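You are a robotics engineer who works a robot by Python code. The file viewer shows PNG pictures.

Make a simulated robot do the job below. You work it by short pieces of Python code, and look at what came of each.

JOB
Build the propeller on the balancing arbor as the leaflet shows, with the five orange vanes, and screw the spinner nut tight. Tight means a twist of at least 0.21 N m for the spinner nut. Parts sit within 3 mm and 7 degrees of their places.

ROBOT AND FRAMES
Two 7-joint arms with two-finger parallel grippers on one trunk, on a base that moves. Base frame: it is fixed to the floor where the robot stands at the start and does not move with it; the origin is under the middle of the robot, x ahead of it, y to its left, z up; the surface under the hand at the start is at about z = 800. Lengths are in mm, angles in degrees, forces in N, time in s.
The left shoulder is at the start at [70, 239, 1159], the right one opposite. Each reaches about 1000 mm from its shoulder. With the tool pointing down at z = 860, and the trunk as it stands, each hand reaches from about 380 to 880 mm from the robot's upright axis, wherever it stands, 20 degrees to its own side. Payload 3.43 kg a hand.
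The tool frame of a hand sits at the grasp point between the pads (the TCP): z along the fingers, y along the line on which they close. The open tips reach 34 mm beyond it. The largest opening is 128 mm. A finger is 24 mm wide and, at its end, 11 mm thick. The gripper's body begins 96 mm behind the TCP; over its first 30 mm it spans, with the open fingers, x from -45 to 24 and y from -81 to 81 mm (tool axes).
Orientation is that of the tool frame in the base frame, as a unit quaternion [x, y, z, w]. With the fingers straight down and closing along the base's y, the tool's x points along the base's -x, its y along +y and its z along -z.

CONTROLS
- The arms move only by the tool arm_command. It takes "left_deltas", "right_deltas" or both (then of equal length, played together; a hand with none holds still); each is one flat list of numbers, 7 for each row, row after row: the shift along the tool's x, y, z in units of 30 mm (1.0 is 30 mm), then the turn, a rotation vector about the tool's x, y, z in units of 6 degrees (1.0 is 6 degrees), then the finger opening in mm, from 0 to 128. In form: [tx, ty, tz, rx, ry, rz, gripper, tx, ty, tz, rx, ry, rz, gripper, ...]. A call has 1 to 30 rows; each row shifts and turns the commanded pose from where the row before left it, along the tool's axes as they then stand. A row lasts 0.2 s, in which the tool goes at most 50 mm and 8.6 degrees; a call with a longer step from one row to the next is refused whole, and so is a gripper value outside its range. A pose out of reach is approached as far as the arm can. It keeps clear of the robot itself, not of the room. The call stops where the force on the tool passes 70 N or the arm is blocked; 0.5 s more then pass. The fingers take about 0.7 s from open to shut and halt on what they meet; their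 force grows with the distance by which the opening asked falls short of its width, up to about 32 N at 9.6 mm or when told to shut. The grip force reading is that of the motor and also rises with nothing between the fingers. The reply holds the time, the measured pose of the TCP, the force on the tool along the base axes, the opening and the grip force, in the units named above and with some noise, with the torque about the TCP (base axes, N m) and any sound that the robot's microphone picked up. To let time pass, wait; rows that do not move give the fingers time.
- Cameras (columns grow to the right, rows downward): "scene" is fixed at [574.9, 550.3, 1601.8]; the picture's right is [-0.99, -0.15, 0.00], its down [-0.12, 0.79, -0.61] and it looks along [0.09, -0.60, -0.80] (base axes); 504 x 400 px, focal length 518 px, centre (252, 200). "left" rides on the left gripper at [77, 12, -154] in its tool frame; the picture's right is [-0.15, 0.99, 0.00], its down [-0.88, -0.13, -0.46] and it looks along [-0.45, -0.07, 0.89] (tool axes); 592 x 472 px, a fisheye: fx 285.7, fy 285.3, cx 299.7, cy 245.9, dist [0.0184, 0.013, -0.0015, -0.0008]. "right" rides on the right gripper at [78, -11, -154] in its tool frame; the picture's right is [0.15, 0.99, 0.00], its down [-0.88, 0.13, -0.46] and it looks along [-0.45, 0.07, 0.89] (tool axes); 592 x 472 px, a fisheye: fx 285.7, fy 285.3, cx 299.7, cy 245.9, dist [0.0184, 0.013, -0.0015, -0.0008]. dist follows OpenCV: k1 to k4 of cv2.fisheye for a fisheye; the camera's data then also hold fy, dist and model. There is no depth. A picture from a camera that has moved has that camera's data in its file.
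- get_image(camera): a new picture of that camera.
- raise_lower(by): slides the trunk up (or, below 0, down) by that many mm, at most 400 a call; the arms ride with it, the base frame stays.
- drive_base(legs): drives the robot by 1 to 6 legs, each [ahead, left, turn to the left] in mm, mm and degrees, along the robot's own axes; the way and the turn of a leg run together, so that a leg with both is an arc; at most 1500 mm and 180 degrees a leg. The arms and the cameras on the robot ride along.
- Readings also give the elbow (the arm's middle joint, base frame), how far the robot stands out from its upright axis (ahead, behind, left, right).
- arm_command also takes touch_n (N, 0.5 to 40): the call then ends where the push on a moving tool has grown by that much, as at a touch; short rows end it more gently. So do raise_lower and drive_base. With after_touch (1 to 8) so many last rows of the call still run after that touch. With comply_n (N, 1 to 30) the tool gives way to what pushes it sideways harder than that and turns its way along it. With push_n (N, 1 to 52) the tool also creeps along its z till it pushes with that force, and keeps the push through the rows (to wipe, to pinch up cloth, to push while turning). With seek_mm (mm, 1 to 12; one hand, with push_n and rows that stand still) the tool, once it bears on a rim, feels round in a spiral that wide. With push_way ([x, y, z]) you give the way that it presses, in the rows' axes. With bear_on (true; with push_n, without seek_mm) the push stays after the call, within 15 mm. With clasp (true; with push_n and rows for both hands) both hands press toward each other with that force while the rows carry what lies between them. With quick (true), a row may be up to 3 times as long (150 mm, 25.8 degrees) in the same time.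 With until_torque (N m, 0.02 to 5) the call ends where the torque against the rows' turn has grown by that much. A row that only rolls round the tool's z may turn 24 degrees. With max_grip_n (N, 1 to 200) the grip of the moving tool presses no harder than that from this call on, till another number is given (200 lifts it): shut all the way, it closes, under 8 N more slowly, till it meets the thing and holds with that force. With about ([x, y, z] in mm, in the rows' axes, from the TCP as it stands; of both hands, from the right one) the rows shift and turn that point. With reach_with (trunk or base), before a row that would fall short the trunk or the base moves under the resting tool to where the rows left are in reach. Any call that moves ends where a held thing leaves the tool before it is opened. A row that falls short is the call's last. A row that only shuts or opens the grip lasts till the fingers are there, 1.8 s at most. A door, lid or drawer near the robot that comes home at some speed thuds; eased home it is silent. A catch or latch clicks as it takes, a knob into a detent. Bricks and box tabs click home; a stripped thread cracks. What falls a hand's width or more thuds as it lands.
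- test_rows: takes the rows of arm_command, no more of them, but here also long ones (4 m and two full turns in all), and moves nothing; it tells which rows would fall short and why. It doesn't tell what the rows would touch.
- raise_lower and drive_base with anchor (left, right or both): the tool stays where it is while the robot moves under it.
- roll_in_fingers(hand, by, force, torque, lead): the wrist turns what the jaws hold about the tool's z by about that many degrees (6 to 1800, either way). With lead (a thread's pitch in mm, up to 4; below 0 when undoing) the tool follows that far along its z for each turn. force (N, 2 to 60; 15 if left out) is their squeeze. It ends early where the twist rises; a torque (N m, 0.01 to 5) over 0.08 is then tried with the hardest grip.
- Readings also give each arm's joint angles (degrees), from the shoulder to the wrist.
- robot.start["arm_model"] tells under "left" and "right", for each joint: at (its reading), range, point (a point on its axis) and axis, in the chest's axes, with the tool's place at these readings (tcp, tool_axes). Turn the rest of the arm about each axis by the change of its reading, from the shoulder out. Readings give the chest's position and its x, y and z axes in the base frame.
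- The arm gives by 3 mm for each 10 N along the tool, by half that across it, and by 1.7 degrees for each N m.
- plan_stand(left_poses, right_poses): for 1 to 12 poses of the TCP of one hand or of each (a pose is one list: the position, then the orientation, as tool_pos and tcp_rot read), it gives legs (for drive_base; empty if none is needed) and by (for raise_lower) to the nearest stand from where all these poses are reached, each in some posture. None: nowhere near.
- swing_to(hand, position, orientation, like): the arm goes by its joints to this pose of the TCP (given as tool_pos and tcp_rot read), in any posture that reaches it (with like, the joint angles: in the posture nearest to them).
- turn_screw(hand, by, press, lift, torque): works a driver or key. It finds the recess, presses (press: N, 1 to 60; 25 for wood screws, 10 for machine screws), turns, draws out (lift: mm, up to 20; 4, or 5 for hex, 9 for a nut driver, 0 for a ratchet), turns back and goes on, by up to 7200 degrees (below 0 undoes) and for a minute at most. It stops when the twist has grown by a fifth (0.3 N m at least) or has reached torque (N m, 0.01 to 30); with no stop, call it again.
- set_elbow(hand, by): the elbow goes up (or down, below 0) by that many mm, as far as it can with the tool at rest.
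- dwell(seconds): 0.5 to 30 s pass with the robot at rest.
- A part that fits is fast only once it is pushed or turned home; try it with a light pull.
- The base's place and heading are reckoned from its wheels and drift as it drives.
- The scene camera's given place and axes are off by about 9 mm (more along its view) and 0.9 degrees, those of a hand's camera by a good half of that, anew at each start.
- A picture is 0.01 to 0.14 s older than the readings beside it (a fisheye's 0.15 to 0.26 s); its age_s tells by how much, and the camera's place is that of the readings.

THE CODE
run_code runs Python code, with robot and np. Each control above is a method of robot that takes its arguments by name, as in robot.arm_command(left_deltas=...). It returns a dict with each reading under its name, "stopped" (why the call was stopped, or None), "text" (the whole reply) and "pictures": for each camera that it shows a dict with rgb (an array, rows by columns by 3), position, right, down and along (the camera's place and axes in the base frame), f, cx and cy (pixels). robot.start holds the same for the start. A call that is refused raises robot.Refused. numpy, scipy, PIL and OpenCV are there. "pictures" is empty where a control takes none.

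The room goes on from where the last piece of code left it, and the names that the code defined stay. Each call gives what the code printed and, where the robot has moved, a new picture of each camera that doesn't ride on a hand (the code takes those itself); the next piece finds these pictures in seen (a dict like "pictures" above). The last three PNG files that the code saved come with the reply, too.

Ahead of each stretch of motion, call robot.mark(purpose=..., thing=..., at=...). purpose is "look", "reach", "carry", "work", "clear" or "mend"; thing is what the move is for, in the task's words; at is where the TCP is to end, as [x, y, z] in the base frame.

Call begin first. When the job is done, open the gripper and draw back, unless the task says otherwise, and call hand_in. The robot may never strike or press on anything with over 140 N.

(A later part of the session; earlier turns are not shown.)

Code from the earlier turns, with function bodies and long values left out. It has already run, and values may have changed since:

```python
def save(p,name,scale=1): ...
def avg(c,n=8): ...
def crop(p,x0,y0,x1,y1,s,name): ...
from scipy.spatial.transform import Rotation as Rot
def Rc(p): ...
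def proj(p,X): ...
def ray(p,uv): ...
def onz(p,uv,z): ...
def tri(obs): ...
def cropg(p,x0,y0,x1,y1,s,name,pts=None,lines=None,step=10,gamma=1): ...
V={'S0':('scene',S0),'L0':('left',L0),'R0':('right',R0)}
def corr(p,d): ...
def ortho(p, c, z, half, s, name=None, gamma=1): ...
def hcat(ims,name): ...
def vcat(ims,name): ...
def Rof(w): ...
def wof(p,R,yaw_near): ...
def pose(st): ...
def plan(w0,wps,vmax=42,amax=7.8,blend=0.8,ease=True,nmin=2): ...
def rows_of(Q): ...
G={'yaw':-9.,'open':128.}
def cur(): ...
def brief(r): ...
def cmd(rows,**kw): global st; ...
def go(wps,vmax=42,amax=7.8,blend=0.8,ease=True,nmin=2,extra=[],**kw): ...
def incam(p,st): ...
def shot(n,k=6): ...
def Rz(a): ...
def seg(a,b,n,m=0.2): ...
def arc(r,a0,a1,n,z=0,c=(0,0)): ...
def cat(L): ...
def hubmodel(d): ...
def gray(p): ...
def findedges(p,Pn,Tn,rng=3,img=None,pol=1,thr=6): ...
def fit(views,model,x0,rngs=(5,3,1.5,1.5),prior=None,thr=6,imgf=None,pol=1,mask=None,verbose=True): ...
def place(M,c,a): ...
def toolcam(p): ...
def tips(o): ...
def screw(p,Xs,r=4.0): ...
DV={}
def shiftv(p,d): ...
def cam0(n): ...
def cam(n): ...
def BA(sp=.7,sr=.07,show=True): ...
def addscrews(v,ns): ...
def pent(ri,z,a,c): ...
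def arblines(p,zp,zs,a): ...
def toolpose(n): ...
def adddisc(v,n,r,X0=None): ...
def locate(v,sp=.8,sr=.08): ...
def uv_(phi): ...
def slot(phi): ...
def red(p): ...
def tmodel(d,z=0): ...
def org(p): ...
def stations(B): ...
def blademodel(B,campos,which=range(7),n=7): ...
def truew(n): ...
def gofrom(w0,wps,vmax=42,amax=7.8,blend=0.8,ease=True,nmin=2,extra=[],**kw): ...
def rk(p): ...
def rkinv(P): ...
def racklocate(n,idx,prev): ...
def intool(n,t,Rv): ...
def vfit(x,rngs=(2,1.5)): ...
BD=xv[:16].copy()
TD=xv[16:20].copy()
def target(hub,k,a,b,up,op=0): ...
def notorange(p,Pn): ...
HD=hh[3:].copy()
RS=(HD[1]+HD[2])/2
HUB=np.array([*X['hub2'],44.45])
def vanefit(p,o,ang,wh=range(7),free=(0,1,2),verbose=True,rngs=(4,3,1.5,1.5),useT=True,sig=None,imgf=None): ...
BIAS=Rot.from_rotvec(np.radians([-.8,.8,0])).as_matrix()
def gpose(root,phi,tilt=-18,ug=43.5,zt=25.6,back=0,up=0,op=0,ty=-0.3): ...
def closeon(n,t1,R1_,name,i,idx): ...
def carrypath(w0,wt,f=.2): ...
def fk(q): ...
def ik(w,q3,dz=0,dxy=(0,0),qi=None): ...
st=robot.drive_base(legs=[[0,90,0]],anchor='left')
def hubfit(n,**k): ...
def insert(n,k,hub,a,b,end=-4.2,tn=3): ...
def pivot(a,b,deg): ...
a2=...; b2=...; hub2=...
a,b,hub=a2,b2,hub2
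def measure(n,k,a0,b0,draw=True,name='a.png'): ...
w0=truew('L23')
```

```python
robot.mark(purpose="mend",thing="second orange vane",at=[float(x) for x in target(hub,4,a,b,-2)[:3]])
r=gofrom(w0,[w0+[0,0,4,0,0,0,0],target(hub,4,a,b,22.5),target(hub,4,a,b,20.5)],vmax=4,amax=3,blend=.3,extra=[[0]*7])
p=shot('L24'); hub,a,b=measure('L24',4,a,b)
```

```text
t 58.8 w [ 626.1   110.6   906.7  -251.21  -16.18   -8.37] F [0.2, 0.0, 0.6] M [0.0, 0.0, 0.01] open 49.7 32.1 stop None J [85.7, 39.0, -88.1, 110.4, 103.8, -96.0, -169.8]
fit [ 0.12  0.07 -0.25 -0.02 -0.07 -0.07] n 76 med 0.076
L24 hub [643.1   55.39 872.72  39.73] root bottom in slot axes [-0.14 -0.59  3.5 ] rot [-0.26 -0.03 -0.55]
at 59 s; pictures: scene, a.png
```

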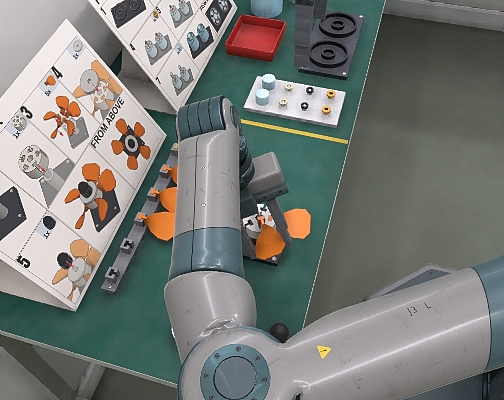

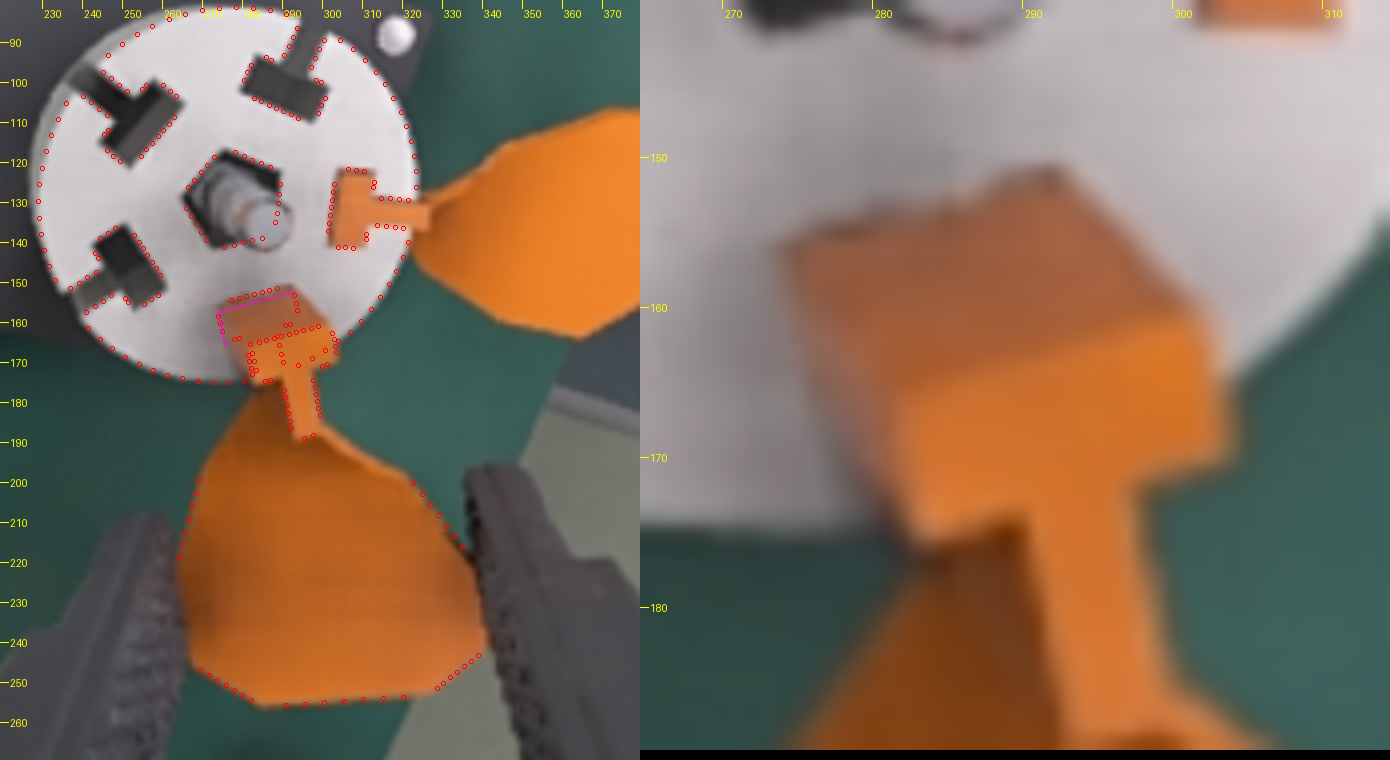

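```python
def orb(p): return p['f32'][...,0]-p['f32'][...,2]
obs=[]
for n,ang in [('L16',43.8),('L21',44),('L22',44),('L23',39.6),('L24',39.6)]:
    HUB[3]=ang; hb=hubfit(n,verbose=False); phi=hb[3]-216; s=hb[:3]+uv_(phi)[0]*RS
    x=fit([cam(n)],lambda x:place(tmodel(TD),s+Rz(phi)@[x[0],x[1],0],phi+x[2]),[0,0,0],rngs=(3,2,1.5),imgf=orb,verbose=False)
    cp=Rz(phi).T@(cam(n)['position']-s); print(n,hb,'T',x,'view',cp[:2]/cp[2]); obs.append((x[:2],cp))
    vanefit(cam(n),s,phi,wh=[0,2,3,4,6] if n=='L16' else range(7),free=range(6),sig=[3]*6)
A_=np.concatenate([np.c_[np.eye(2),-cp[:2]/cp[2]] for x,cp in obs]); y_=np.concatenate([x for x,cp in obs]); sol=np.linalg.lstsq(A_,y_,rcond=None)[0]; print('seated T top',sol,y_-A_@sol)
def rootfit(p,a,b,h,verbose=True):
    A,Bw=TD[0],TD[1]
    def M(x):
        d=np.array([x[0],x[1],-h])
        m=cat([seg(d+[-A,Bw,0],d+[-A,-Bw,0],9,.15),seg(d+[-A,-Bw,0],d+[A,-Bw,0],5,.2),seg([-A,Bw,0],d+[-A,Bw,0],7,.15)])
        return m[0]@b.T+a,m[1]@b.T
    return fit([p],M,[0,0],rngs=(2.5,1.5,1.5),imgf=orb,verbose=verbose,thr=3)
for n,(a0,b0) in [('L12',(a,b)),('L21',(a,b)),('L22',(a,b)),('L24',(a,b))]:
    if n!='L24': a0,b0=pivot(a,b,-11 if n!='L12' else -8)
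    tc=toolcam(V[n][1]); a1,b1,_=vanefit(tc,a0,b0,wh=[0,2,3,4,6],free=range(6),sig=[30]*6,verbose=False)
    print(n,a1,[ (h,rootfit(tc,a1,b1,h,False)) for h in (18,20,22)],b1.T@(tc['position']-a1))
```

```text
L16 [641.36  54.61 873.18  44.05] T [ 0.26 -0.23 -0.33] view [-0.19 -0.26]
fit [ 0.89  0.28 -2.4   0.93 -0.4  -0.68] n 76 med 0.117
L21 [642.7   54.47 872.33  44.  ] T [ 0.15 -0.07  0.03] view [-0.38 -0.16]
fit [ 1.18 -0.05 -1.85  0.83  0.11 -0.17] n 88 med 0.108
L22 [641.82  56.73 871.5   43.88] T [ 0.19 -0.18 -0.11] view [-0.31 -0.03]
fit [ 0.79 -0.34 -1.18  1.07  0.02 -0.2 ] n 90 med 0.1
L23 [642.91  55.38 873.05  39.59] T [ 0.17 -0.14 -0.01] view [-0.33 -0.06]
fit [ 0.85 -0.29 -1.35  1.46  0.1  -0.27] n 90 med 0.135
L24 [643.1   55.39 872.72  39.73] T [ 0.24 -0.11  0.28] view [-0.36  0.16]
fit [ 0.42 -0.39  0.08  1.24  0.44 -0.09] n 90 med 0.154
seated T top [ 0.27 -0.13 -0.23] [ 0.03 -0.04 -0.04  0.09 -0.01 -0.04 -0.02  0.01  0.05 -0.01]
L12 [42.87  3.37 14.73] [(18, array([-0.95, -0.43])), (20, array([-0.69, -0.06])), (22, array([-0.44,  0.31]))] [-27.42 -38.31 159.7 ]
L21 [43.59  2.83 16.86] [(18, array([-0.95, -0.31])), (20, array([-0.77,  0.03])), (22, array([-0.59,  0.37]))] [-21.06 -36.91 163.06]
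L22 [43.53  2.8  17.19] [(18, array([-0.97, -0.46])), (20, array([-0.79, -0.11])), (22, array([-0.62,  0.24]))] [-20.54 -37.23 163.39]
L24 [40.34  1.68  7.51] [(18, array([-1.16, -0.11])), (20, array([-0.57,  0.2 ])), (22, array([0.01, 0.52]))] [-53.71 -30.14 147.66]
at 59 s; pictures: none, as the robot has not moved
```

```python
BIAS=Rot.from_rotvec(np.radians([-.3,1.8,0])).as_matrix(); HUB[3]=40.5
def measure(n,k,a0,b0,foot=True,name='a.png'):
    hub=hubfit(n,verbose=False); tc=toolcam(V[n][1])
    a,b,pts=vanefit(tc,a0,b0,wh=[0,2,3,4,6],free=range(6),sig=[30]*6,verbose=False)
    if foot: G['foot']=np.r_[rootfit(tc,a,b,18,False),-18]
    p,R=toolpose(n); phi=hub[3]-72*k; Rs=Rz(phi); s=hub[:3]+Rs[:,0]*RS
    Rt=R@b@BIAS; bot=p+R@(a+b@G['foot']); G['err']=Rs.T@(bot-s); G['rot']=np.degrees(Rot.from_matrix(Rs.T@Rt).as_rotvec())
    print(n,'hub',hub,'foot',G['foot'][:2],'ERR',G['err'],'rot',G['rot'],'slip',np.degrees(Rot.from_matrix(b0.T@b).as_rotvec()))
    box=np.array([[TD[0],-TD[1],0],[-TD[0],-TD[1],0],[-TD[0],TD[1],0]])
    hcat([cropg(V[n][1],220,70,380,270,4,None,pts=np.r_[pts,proj(cam(n),place(hubmodel(HD),hub[:3],hub[3])[0])],lines=[proj(cam(n),box@Rt.T+bot)]),cropg(V[n][1],265,140,315,190,15,None)],name)
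    HUB[3]=hub[3]
    return hub,a,b
def target(hub,k,a,b,up,op=0):   # up: height of the foot over the hub's top
    phi=hub[3]-72*k; R=Rz(phi)@(b@BIAS).T; p=hub[:3]+uv_(phi)[0]*RS+[0,0,up]-R@(a+b@G['foot'])
    return np.r_[wof(p,R,phi),op]
hub,a,b=measure('L24',4,a,b)
r=gofrom(truew('L24'),[target(hub,4,a,b,1.2)],vmax=2,extra=[[0]*7])
p=shot('L25'); hub,a,b=measure('L25',4,a,b)
```

```text
L24 hub [643.1   55.39 872.72  39.73] foot [-1.16 -0.11] ERR [-1.05 -0.43  3.48] rot [ 0.25  0.96 -0.54] slip [-0. -0. -0.]
t 59.7 w [ 626.4   112.4   905.3  -250.54  -16.15   -9.29] F [-0.6, 0.2, 0.1] M [-0.02, -0.01, -0.03] open 49.7 31.6 stop None J [85.7, 38.8, -88.3, 110.3, 103.9, -96.3, -169.1]
L25 hub [639.85  56.43 871.6   39.77] foot [-1.11 -0.09] ERR [-0.4  -0.96  1.82] rot [ 0.19  0.12 -0.  ] slip [-0.01  0.02  0.04]
at 60 s; pictures: scene, a.png
```

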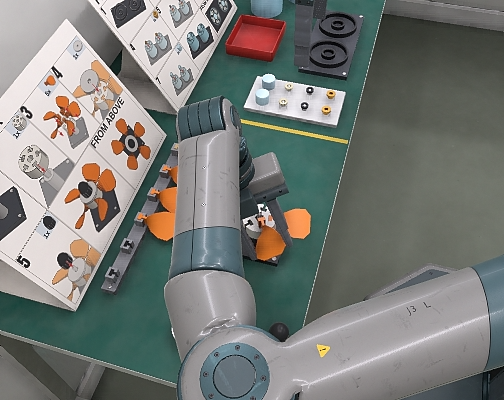

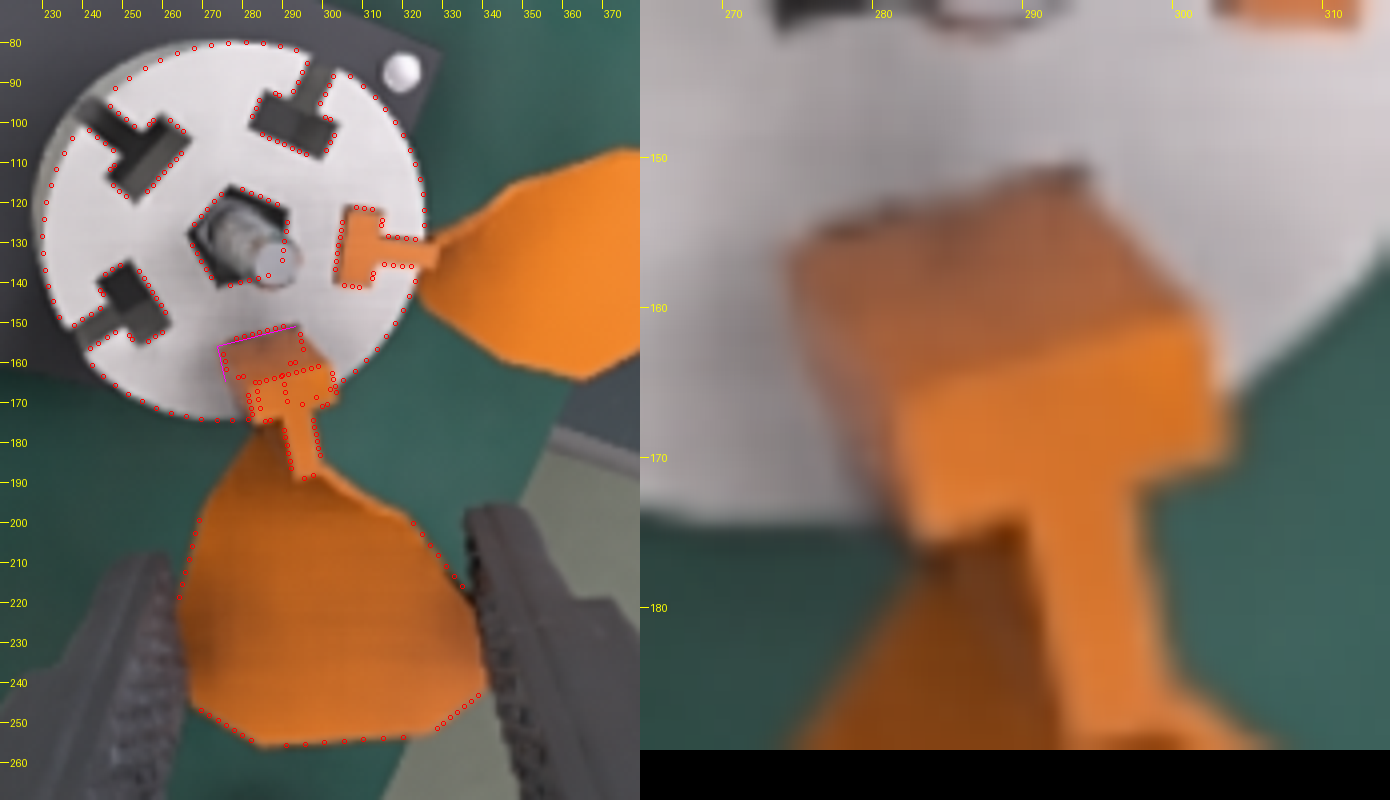

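```python
NS=[25]
def snap():
    NS[0]+=1; n=f'L{NS[0]}'; shot(n); G['n']=n; return n
G['n']='L25'
def nudge(k,hub,dz,gain=1.0,nrows=1,still=1,**kw):
    Rs=Rz(hub[3]-72*k); d=Rs@np.array([-G['err'][0]*gain,-G['err'][1]*gain,dz]); R=toolpose(G['n'])[1]
    r=cmd([[*(R.T@d/30/nrows),0,0,0,0]]*nrows+[[0]*7]*still,**kw); brief(r); return r
nudge(4,hub,-0.8)
hub,a,b=measure(snap(),4,a,b)
```

```text
t 60.2 w [ 626.4   112.3   903.7  -250.54  -16.15   -9.29] F [0.1, -0.4, 0.0] M [0.0, 0.0, 0.01] open 49.7 31.8 stop None J [85.7, 38.8, -88.4, 110.3, 103.8, -96.3, -169.1]
L26 hub [642.23  56.25 871.58  39.75] foot [-1.21 -0.09] ERR [ 0.33 -0.03  1.11] rot [ 0.19  0.21 -0.05] slip [ 0.01  0.01 -0.01]
at 60 s; pictures: scene, a.png
```

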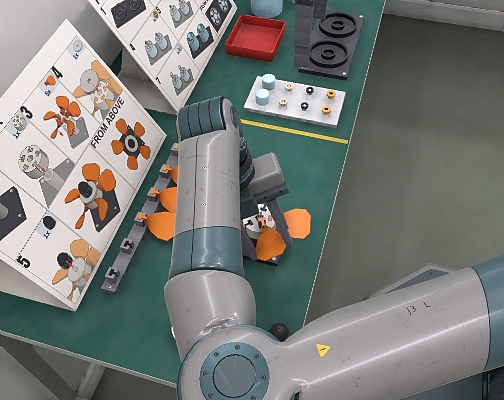

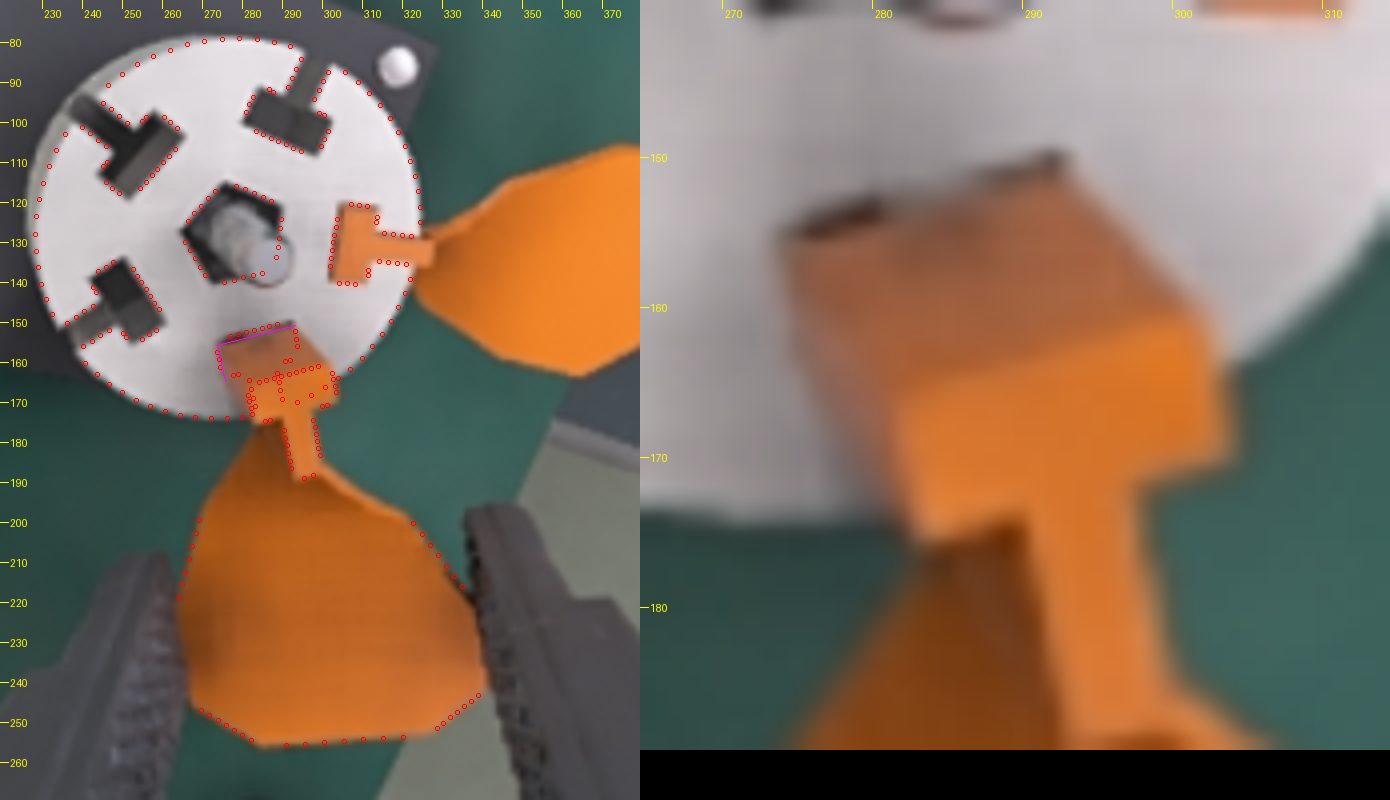

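```python
def enter(k,hub,depth=1.8,gain=.8):
    Rs=Rz(hub[3]-72*k); R=toolpose(G['n'])[1]; e=G['err']
    d1=Rs@np.array([-e[0]*gain,-e[1]*gain,-max(e[2]-.3,0)]); d2=np.array([0,0,-(depth+min(e[2],.3))/2])
    r=cmd([[*(R.T@d/30),0,0,0,0] for d in (d1,d2,d2)]); brief(r); return r
enter(4,hub)
hub,a,b=measure(snap(),4,a,b,foot=False)
```

```text
t 61.1 w [ 624.9   111.7   901.3  -250.54  -16.15   -9.29] F [0.0, 0.0, 0.1] M [-0.02, -0.02, 0.01] open 49.7 32.3 stop None J [85.4, 38.7, -88.5, 110.4, 103.5, -96.1, -169.0]
L27 hub [639.91  55.62 873.09  39.66] foot [-1.21 -0.09] ERR [-0.09  0.37 -1.76] rot [ 0.18  0.04 -0.02] slip [-0.03 -0.05  0.02]
at 61 s; pictures: scene, a.png
```

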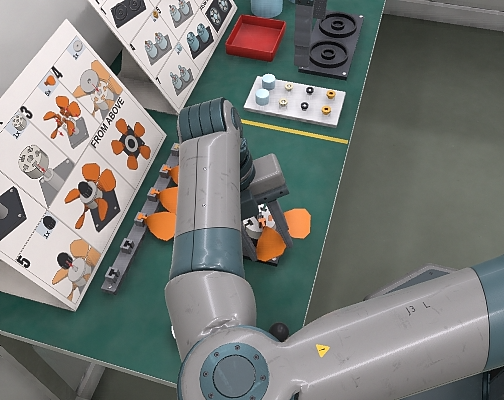

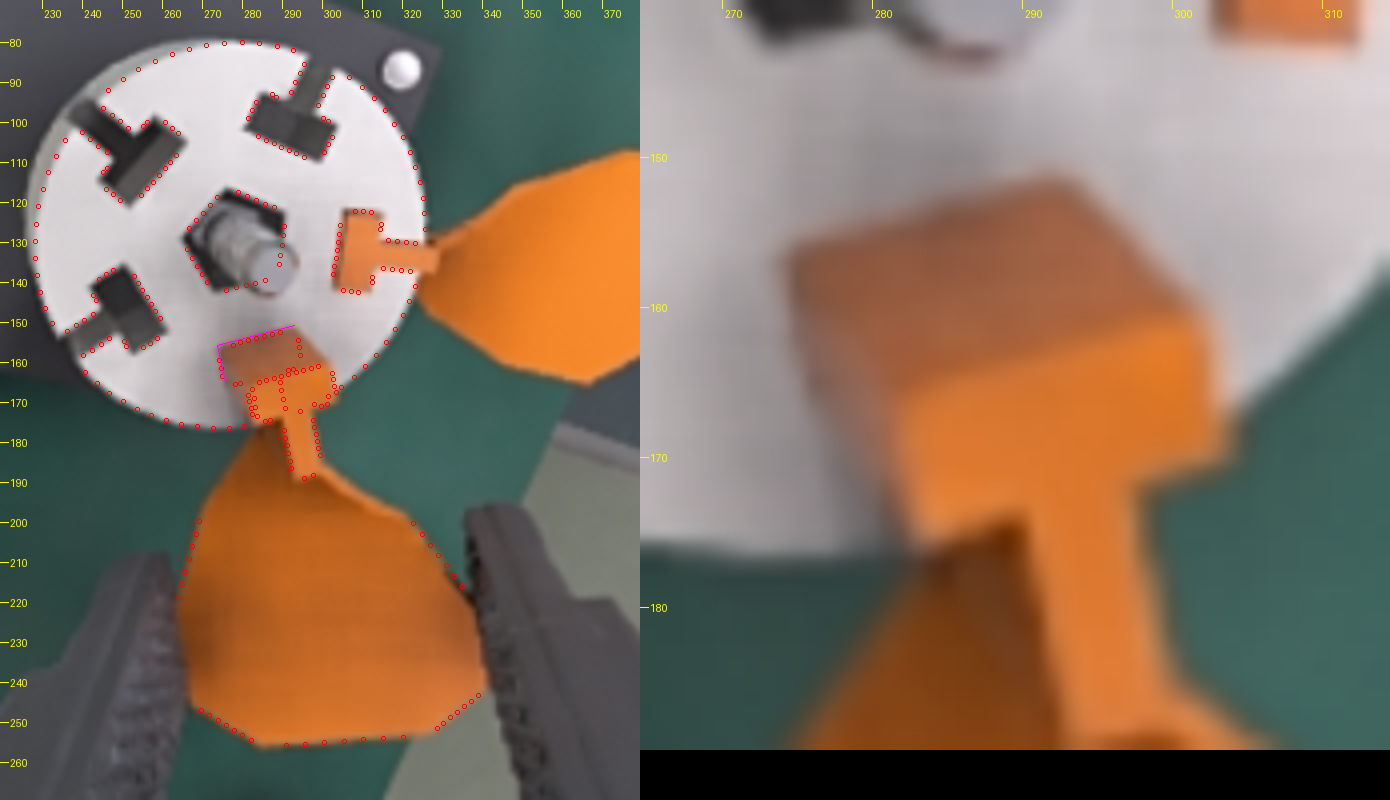

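```python
robot.mark(purpose="carry",thing="second orange vane",at=[625,112,883])
def slide(k,hub,a,b):
    b0=b
    r=nudge(k,hub,-10-G['err'][2],gain=.7,nrows=3,still=0,touch_n=3)
    hub,a,b=measure(snap(),k,a,b,foot=False)
    if r['stopped'] or np.degrees(Rot.from_matrix(b0.T@b).magnitude())>1.5: return hub,a,b
    r=nudge(k,hub,-20.6-G['err'][2],gain=.7,nrows=4,still=0,touch_n=3)
    return measure(snap(),k,a,b,foot=False)
hub,a,b=slide(4,hub,a,b)
```

```text
t 62.3 w [ 624.6   111.2   898.7  -250.6   -16.24   -9.38] F [-0.4, -0.6, -0.4] M [-0.02, 0.01, -0.01] open 49.7 31.7 stop stopped in row 3 (left hand): the force on the tool changed by as much as was asked; the commanded pose now lies on the row's line, as far along as the tool got J [85.0, 38.7, -88.5, 110.3, 103.2, -96.0, -169.1]
L28 hub [643.17  55.9  874.18  39.69] foot [-1.21 -0.09] ERR [ 0.17  0.07 -2.35] rot [0.33 4.69 1.65] slip [0.2  4.74 1.6 ]
at 62 s; pictures: scene, a.png
```

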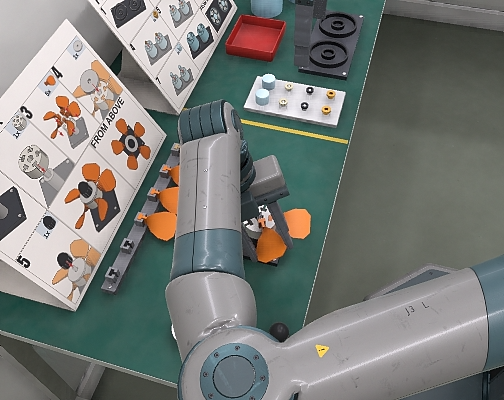

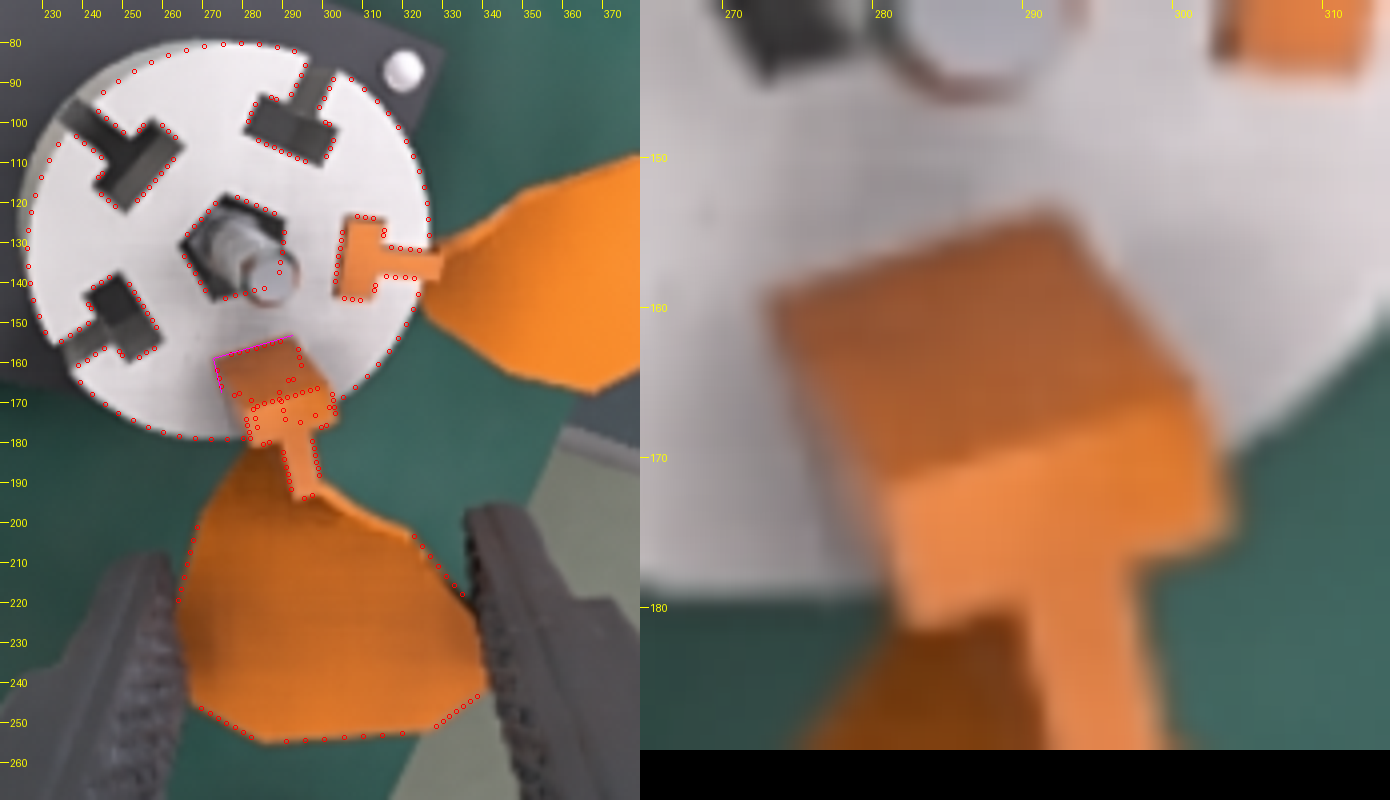

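```python
ims=[]
for n in ['L23','L24','L25','L26','L27','L28']:
    a0,b0=(a,b) if n=='L28' else pivot(a,b,-5)
    tc=toolcam(V[n][1]); a1,b1,_=vanefit(tc,a0,b0,wh=[0,2,3,4,6],free=range(6),sig=[30]*6,verbose=False)
    print(n,a1,rootfit(tc,a1,b1,18,False))
    ims.append(cropg(V[n][1],266,145,310,198,11,None,gamma=.8))
vcat([hcat(ims[:3],None),hcat(ims[3:],None)],'a.png')
R3=avg('right',10); V['R3']=('right',R3); DV['R3']=DV['R1'].copy()
uv=proj(cam('R3'),[635,72,875])[0].astype(int)
cropg(R3,uv[0]-50,uv[1]-45,uv[0]+50,uv[1]+45,12,'b.png')
hcat([cropg(V['L21'][1],262,100,352,190,9,None,gamma=.6),cropg(V['L28'][1],222,75,332,165,8,None,gamma=.6)],'c.png')
```

```text
L23 [40.41  1.67  7.26] [-0.97 -0.09]
L24 [40.34  1.68  7.51] [-1.16 -0.11]
L25 [40.37  1.67  7.38] [-1.11 -0.09]
L26 [40.35  1.67  7.42] [-1.21 -0.09]
L27 [40.33  1.65  7.52] [-1.08  0.05]
L28 [38.11  1.27  3.44] [-1.09 -0.12]
at 62 s; pictures: a.png, b.png, c.png
```

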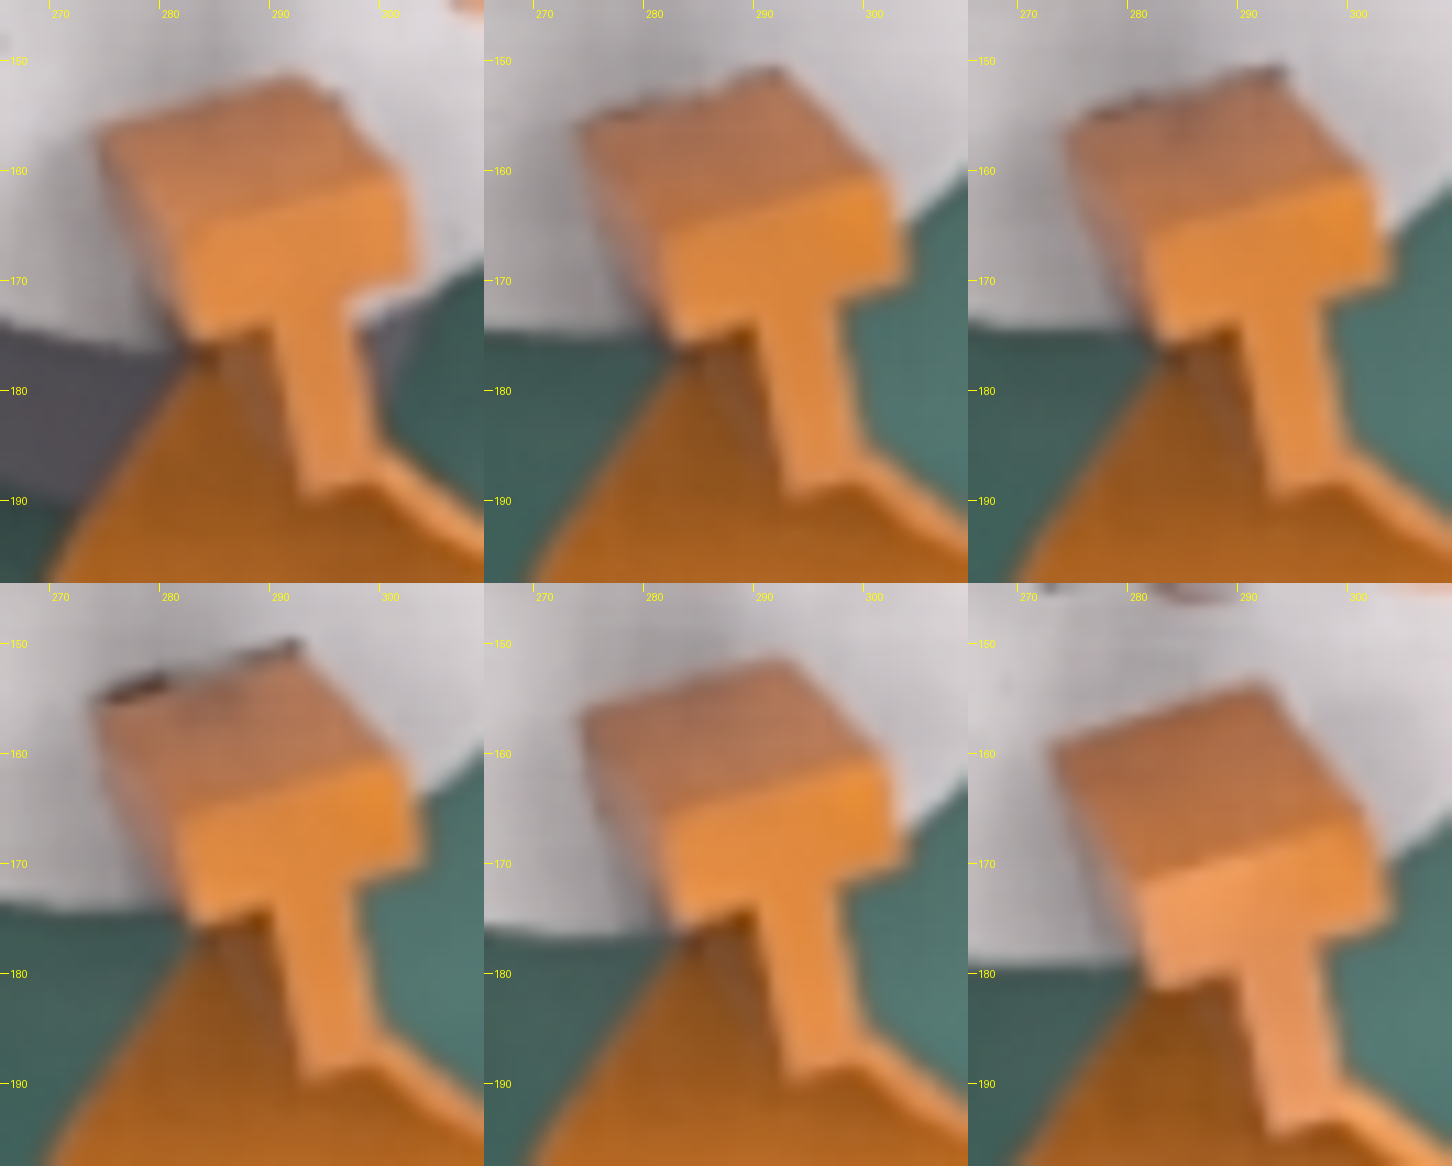

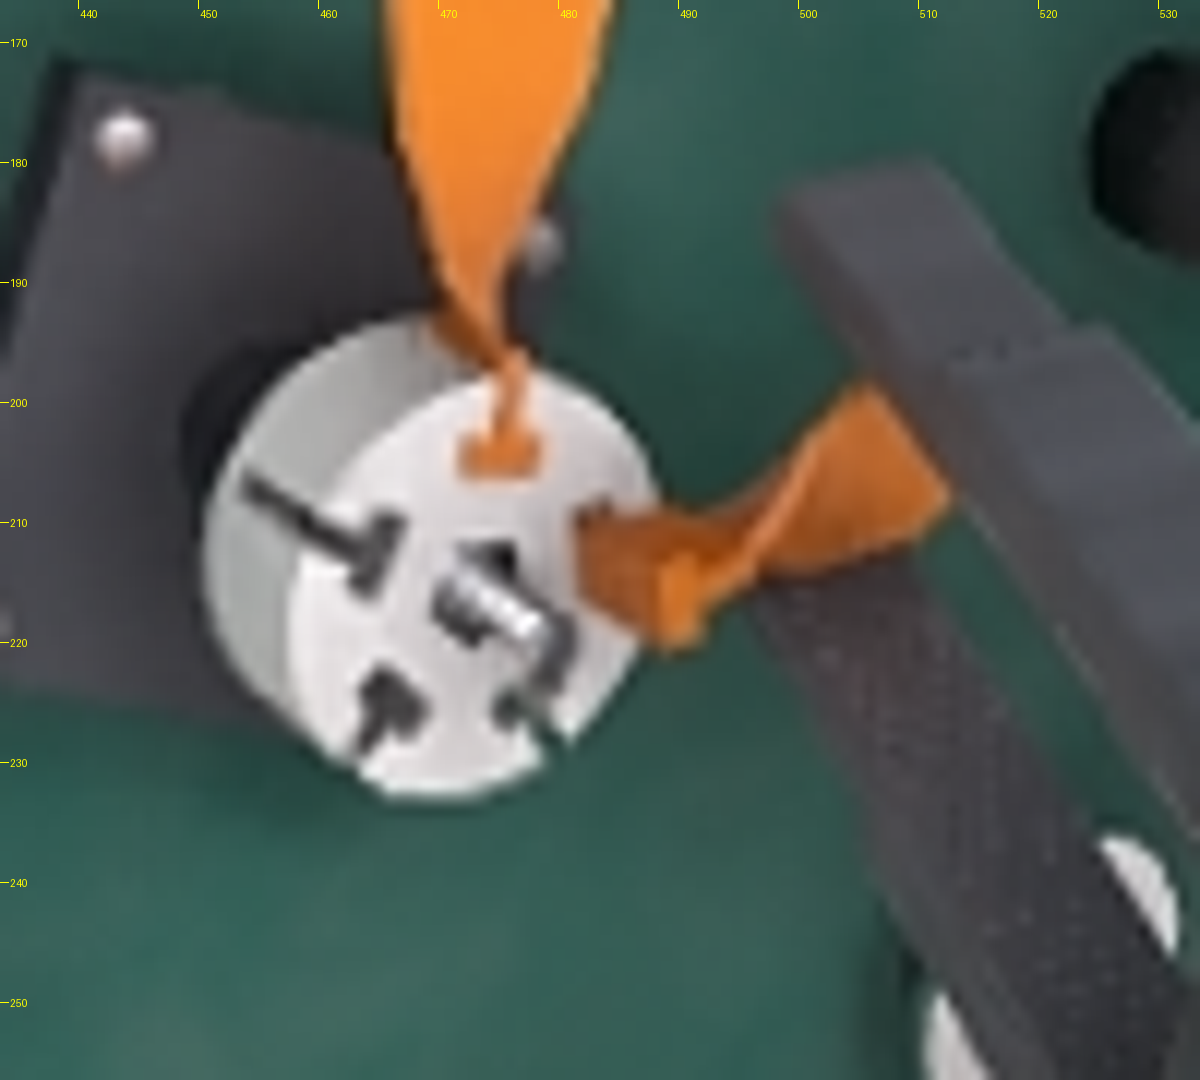

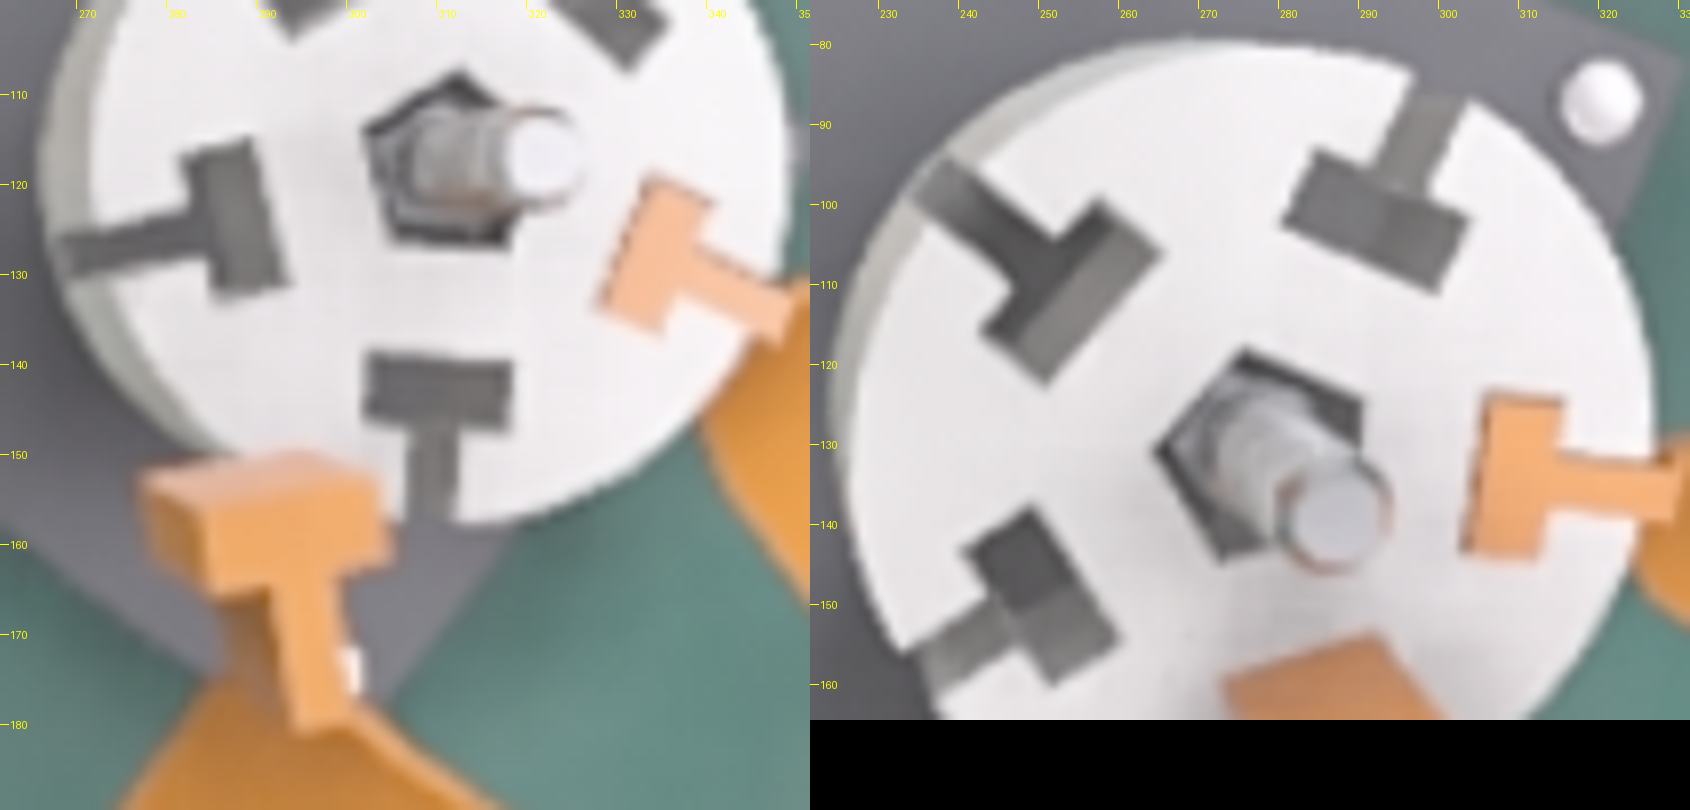

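```python
def anchored(n,hub):
    c=cam(n); hb=fit([c],lambda x:place(hubmodel(HD),(x[0],x[1],hub[2]),x[2]),[*hub[:2],hub[3]],mask=notorange,rngs=(4,3,2,1.5)); return shiftv(c,np.r_[hub[:2]-hb[:2],0,0,0,0])
cr=anchored('R3',hub); cl=cam('L28')
p_,R_=toolpose('L28'); top=p_+R_@a; Rw=R_@b
dr=(cl['position']-top)/(cl['position']-top)[2]
def outline(t): 
    A,Bw,nw,nl=TD; P_=np.array([[-A,Bw,0],[-A,-Bw,0],[A,-Bw,0],[A,-nw,0],[nl,-nw,0],[nl,nw,0],[A,nw,0],[A,Bw,0],[-A,Bw,0]]); 
    o=stations(BD)
    return [proj(cr,P_@Rw.T+t),proj(cr,(P_[[7,0,1]]+G['foot'])@Rw.T+t),proj(cr,o[1,1]@Rw.T+t),proj(cr,o[-1,1]@Rw.T+t)]
hcat([cropg(R3,465,192,515,232,11,None,lines=outline(top+dr*s)) for s in (0,2.6,4.5)],'a.png')
```

```text
fit [641.71  52.6   39.46] n 138 med 0.087
at 62 s; pictures: a.png
```

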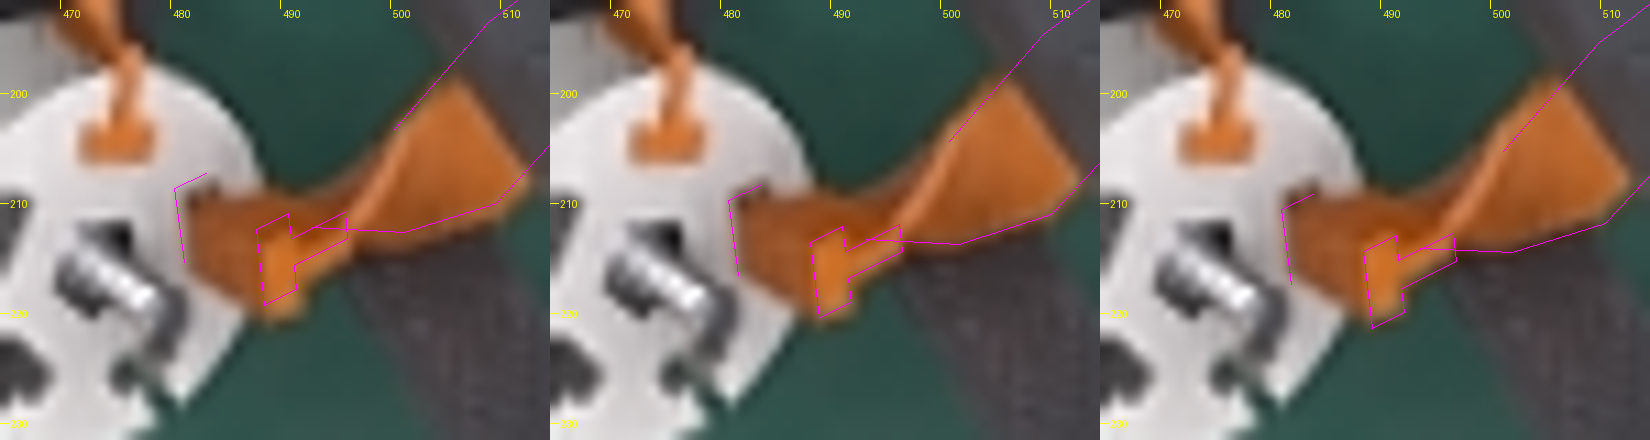

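```python
BIAS=Rot.from_rotvec(np.radians([-.5,2.4,0])).as_matrix(); DB=3.2
def measure(n,k,a0,b0,foot=True,name='a.png'):
    hub=hubfit(n,verbose=False); tc=toolcam(V[n][1])
    a,b,pts=vanefit(tc,a0,b0,wh=[0,2,3,4,6],free=range(6),sig=[30]*6,verbose=False,rngs=(6,4,3,1.5,1.5))
    f=np.r_[rootfit(tc,a,b,18,False),-18]
    if foot: G['foot0']=f
    d=b.T@(tc['position']-a)-G['foot0']; G['foot']=G['foot0']+DB*d/d[2]
    p,R=toolpose(n); phi=hub[3]-72*k; Rs=Rz(phi); s=hub[:3]+Rs[:,0]*RS
    Rt=R@b@BIAS; bot=p+R@(a+b@G['foot']); G['err']=Rs.T@(bot-s); G['rot']=np.degrees(Rot.from_matrix(Rs.T@Rt).as_rotvec()); G['slip']=np.degrees(Rot.from_matrix(b0.T@b).as_rotvec())
    print(n,'hub',hub,'foot seen',f[:2],'ERR',G['err'],'rot',G['rot'],'slip',G['slip'])
    box=np.array([[TD[0],-TD[1],0],[-TD[0],-TD[1],0],[-TD[0],TD[1],0]])
    hcat([cropg(V[n][1],220,70,380,270,4,None,pts=np.r_[pts,proj(cam(n),place(hubmodel(HD),hub[:3],hub[3])[0])],lines=[proj(cam(n),box@Rt.T+bot)]),cropg(V[n][1],265,140,315,190,15,None)],name)
    HUB[3]=hub[3]
    return hub,a,b
hub,a,b=measure('L28',4,a,b)
w0=truew('L28'); wps=[w0+[0,0,1.5,0,0,0,0],target(hub,4,a,b,2.2),target(hub,4,a,b,1.5)]; print(w0,wps[-1])
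for ex in [0,-1,-2]:
    Q=plan(w0,wps+[target(hub,4,a,b,-19)+[0,0,0,ex,0,0,0]],vmax=4,amax=3,ease=False,blend=.01)
    t_=robot.test_rows(left_deltas=[float(x) for r in rows_of(Q) for x in r])['text']; print(ex,t_)
    if ex==0: ok='every row' in t_
if ok:
    robot.mark(purpose="mend",thing="second orange vane",at=[float(x) for x in target(hub,4,a,b,-18)[:3]])
    r=gofrom(w0,wps,vmax=3,amax=3,blend=.3,extra=[[0]*7])
    hub,a,b=measure(snap(),4,a,b)
```

```text
L28 hub [643.17  55.9  874.18  39.69] foot seen [-1.09 -0.12] ERR [-0.89 -0.56  0.9 ] rot [0.13 5.29 1.66] slip [-0.  0.  0.]
[ 626.12  111.11  898.75 -250.64  -16.27   -9.33    0.  ] [ 627.18  109.82  902.95 -251.55  -16.35  -14.69    0.  ]
0 every row is in reach
-1 every row is in reach
-2 every row is in reach
t 63.7 w [ 627.2   110.6   902.7  -251.27  -16.3   -14.42] F [-0.4, 0.8, 0.1] M [-0.02, -0.01, -0.02] open 49.7 31.9 stop None J [86.1, 35.6, -89.8, 107.5, 104.7, -100.3, -168.9]
L29 hub [641.71  56.45 870.76  39.58] foot seen [-1.3  -0.13] ERR [-0.72 -1.45  2.44] rot [-0.04  0.09  0.22] slip [ 0.01 -0.06 -0.09]
at 64 s; pictures: scene, a.png
```

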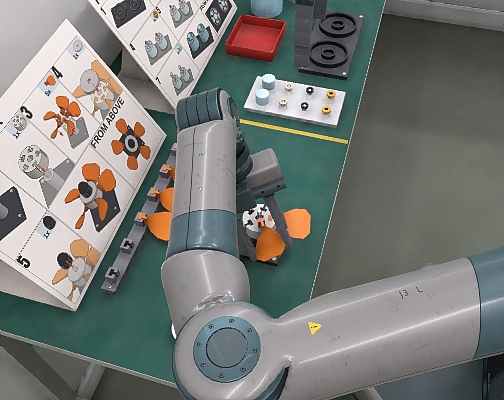

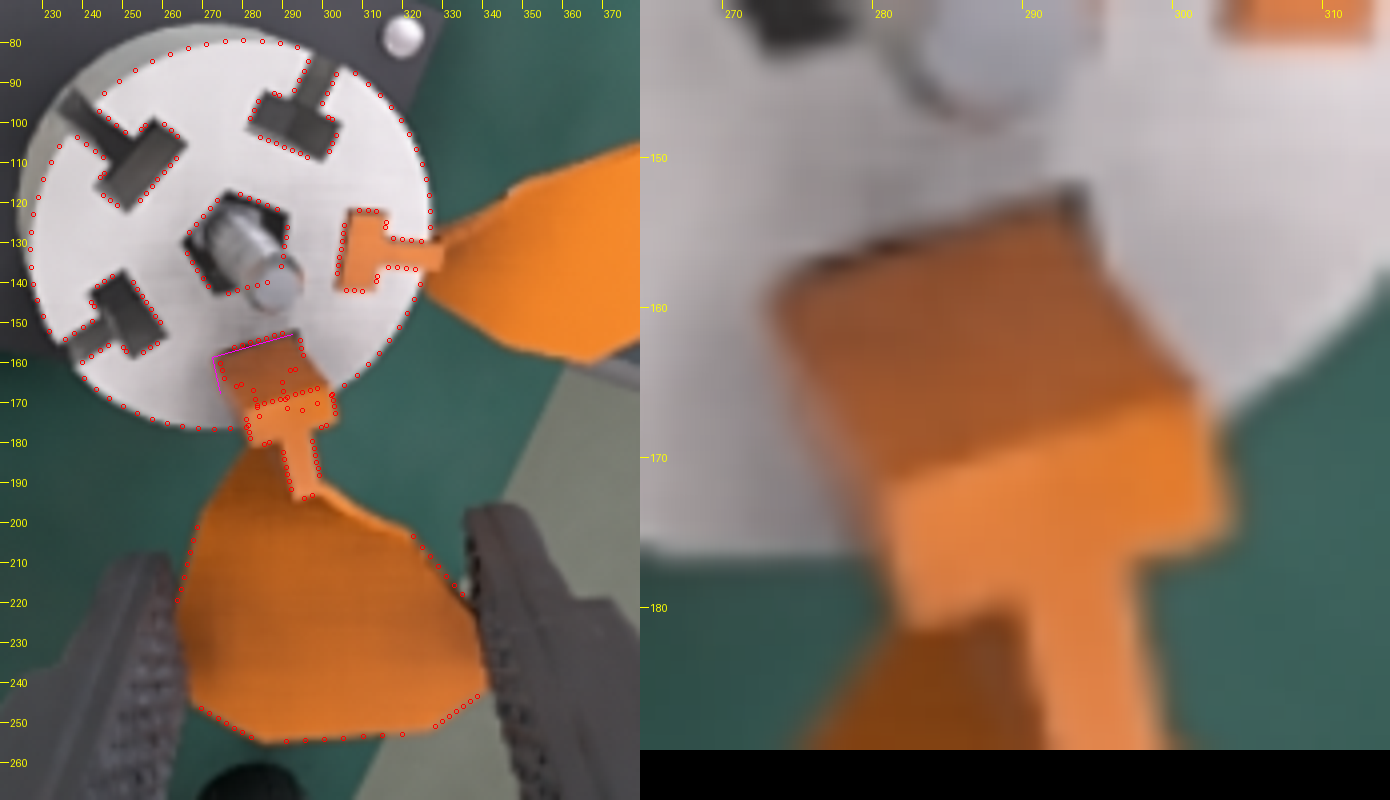

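```python
G['foot0']=np.array([-1.18,-.12,-18])
nudge(4,hub,0.8-G['err'][2])
hub,a,b=measure(snap(),4,a,b,foot=False)
```

```text
t 64.4 w [ 625.1   110.2   900.2  -251.27  -16.3   -14.42] F [-0.6, 0.1, -0.5] M [0.03, -0.01, 0.0] open 49.7 31.8 stop None J [85.9, 35.7, -89.9, 107.9, 104.6, -100.1, -168.6]
L30 hub [640.37  56.84 871.5   39.82] foot seen [-1.28 -0.1 ] ERR [-0.02  0.3   1.06] rot [-0.07  0.16  0.2 ] slip [0.03 0.03 0.01]
at 64 s; pictures: scene, a.png
```

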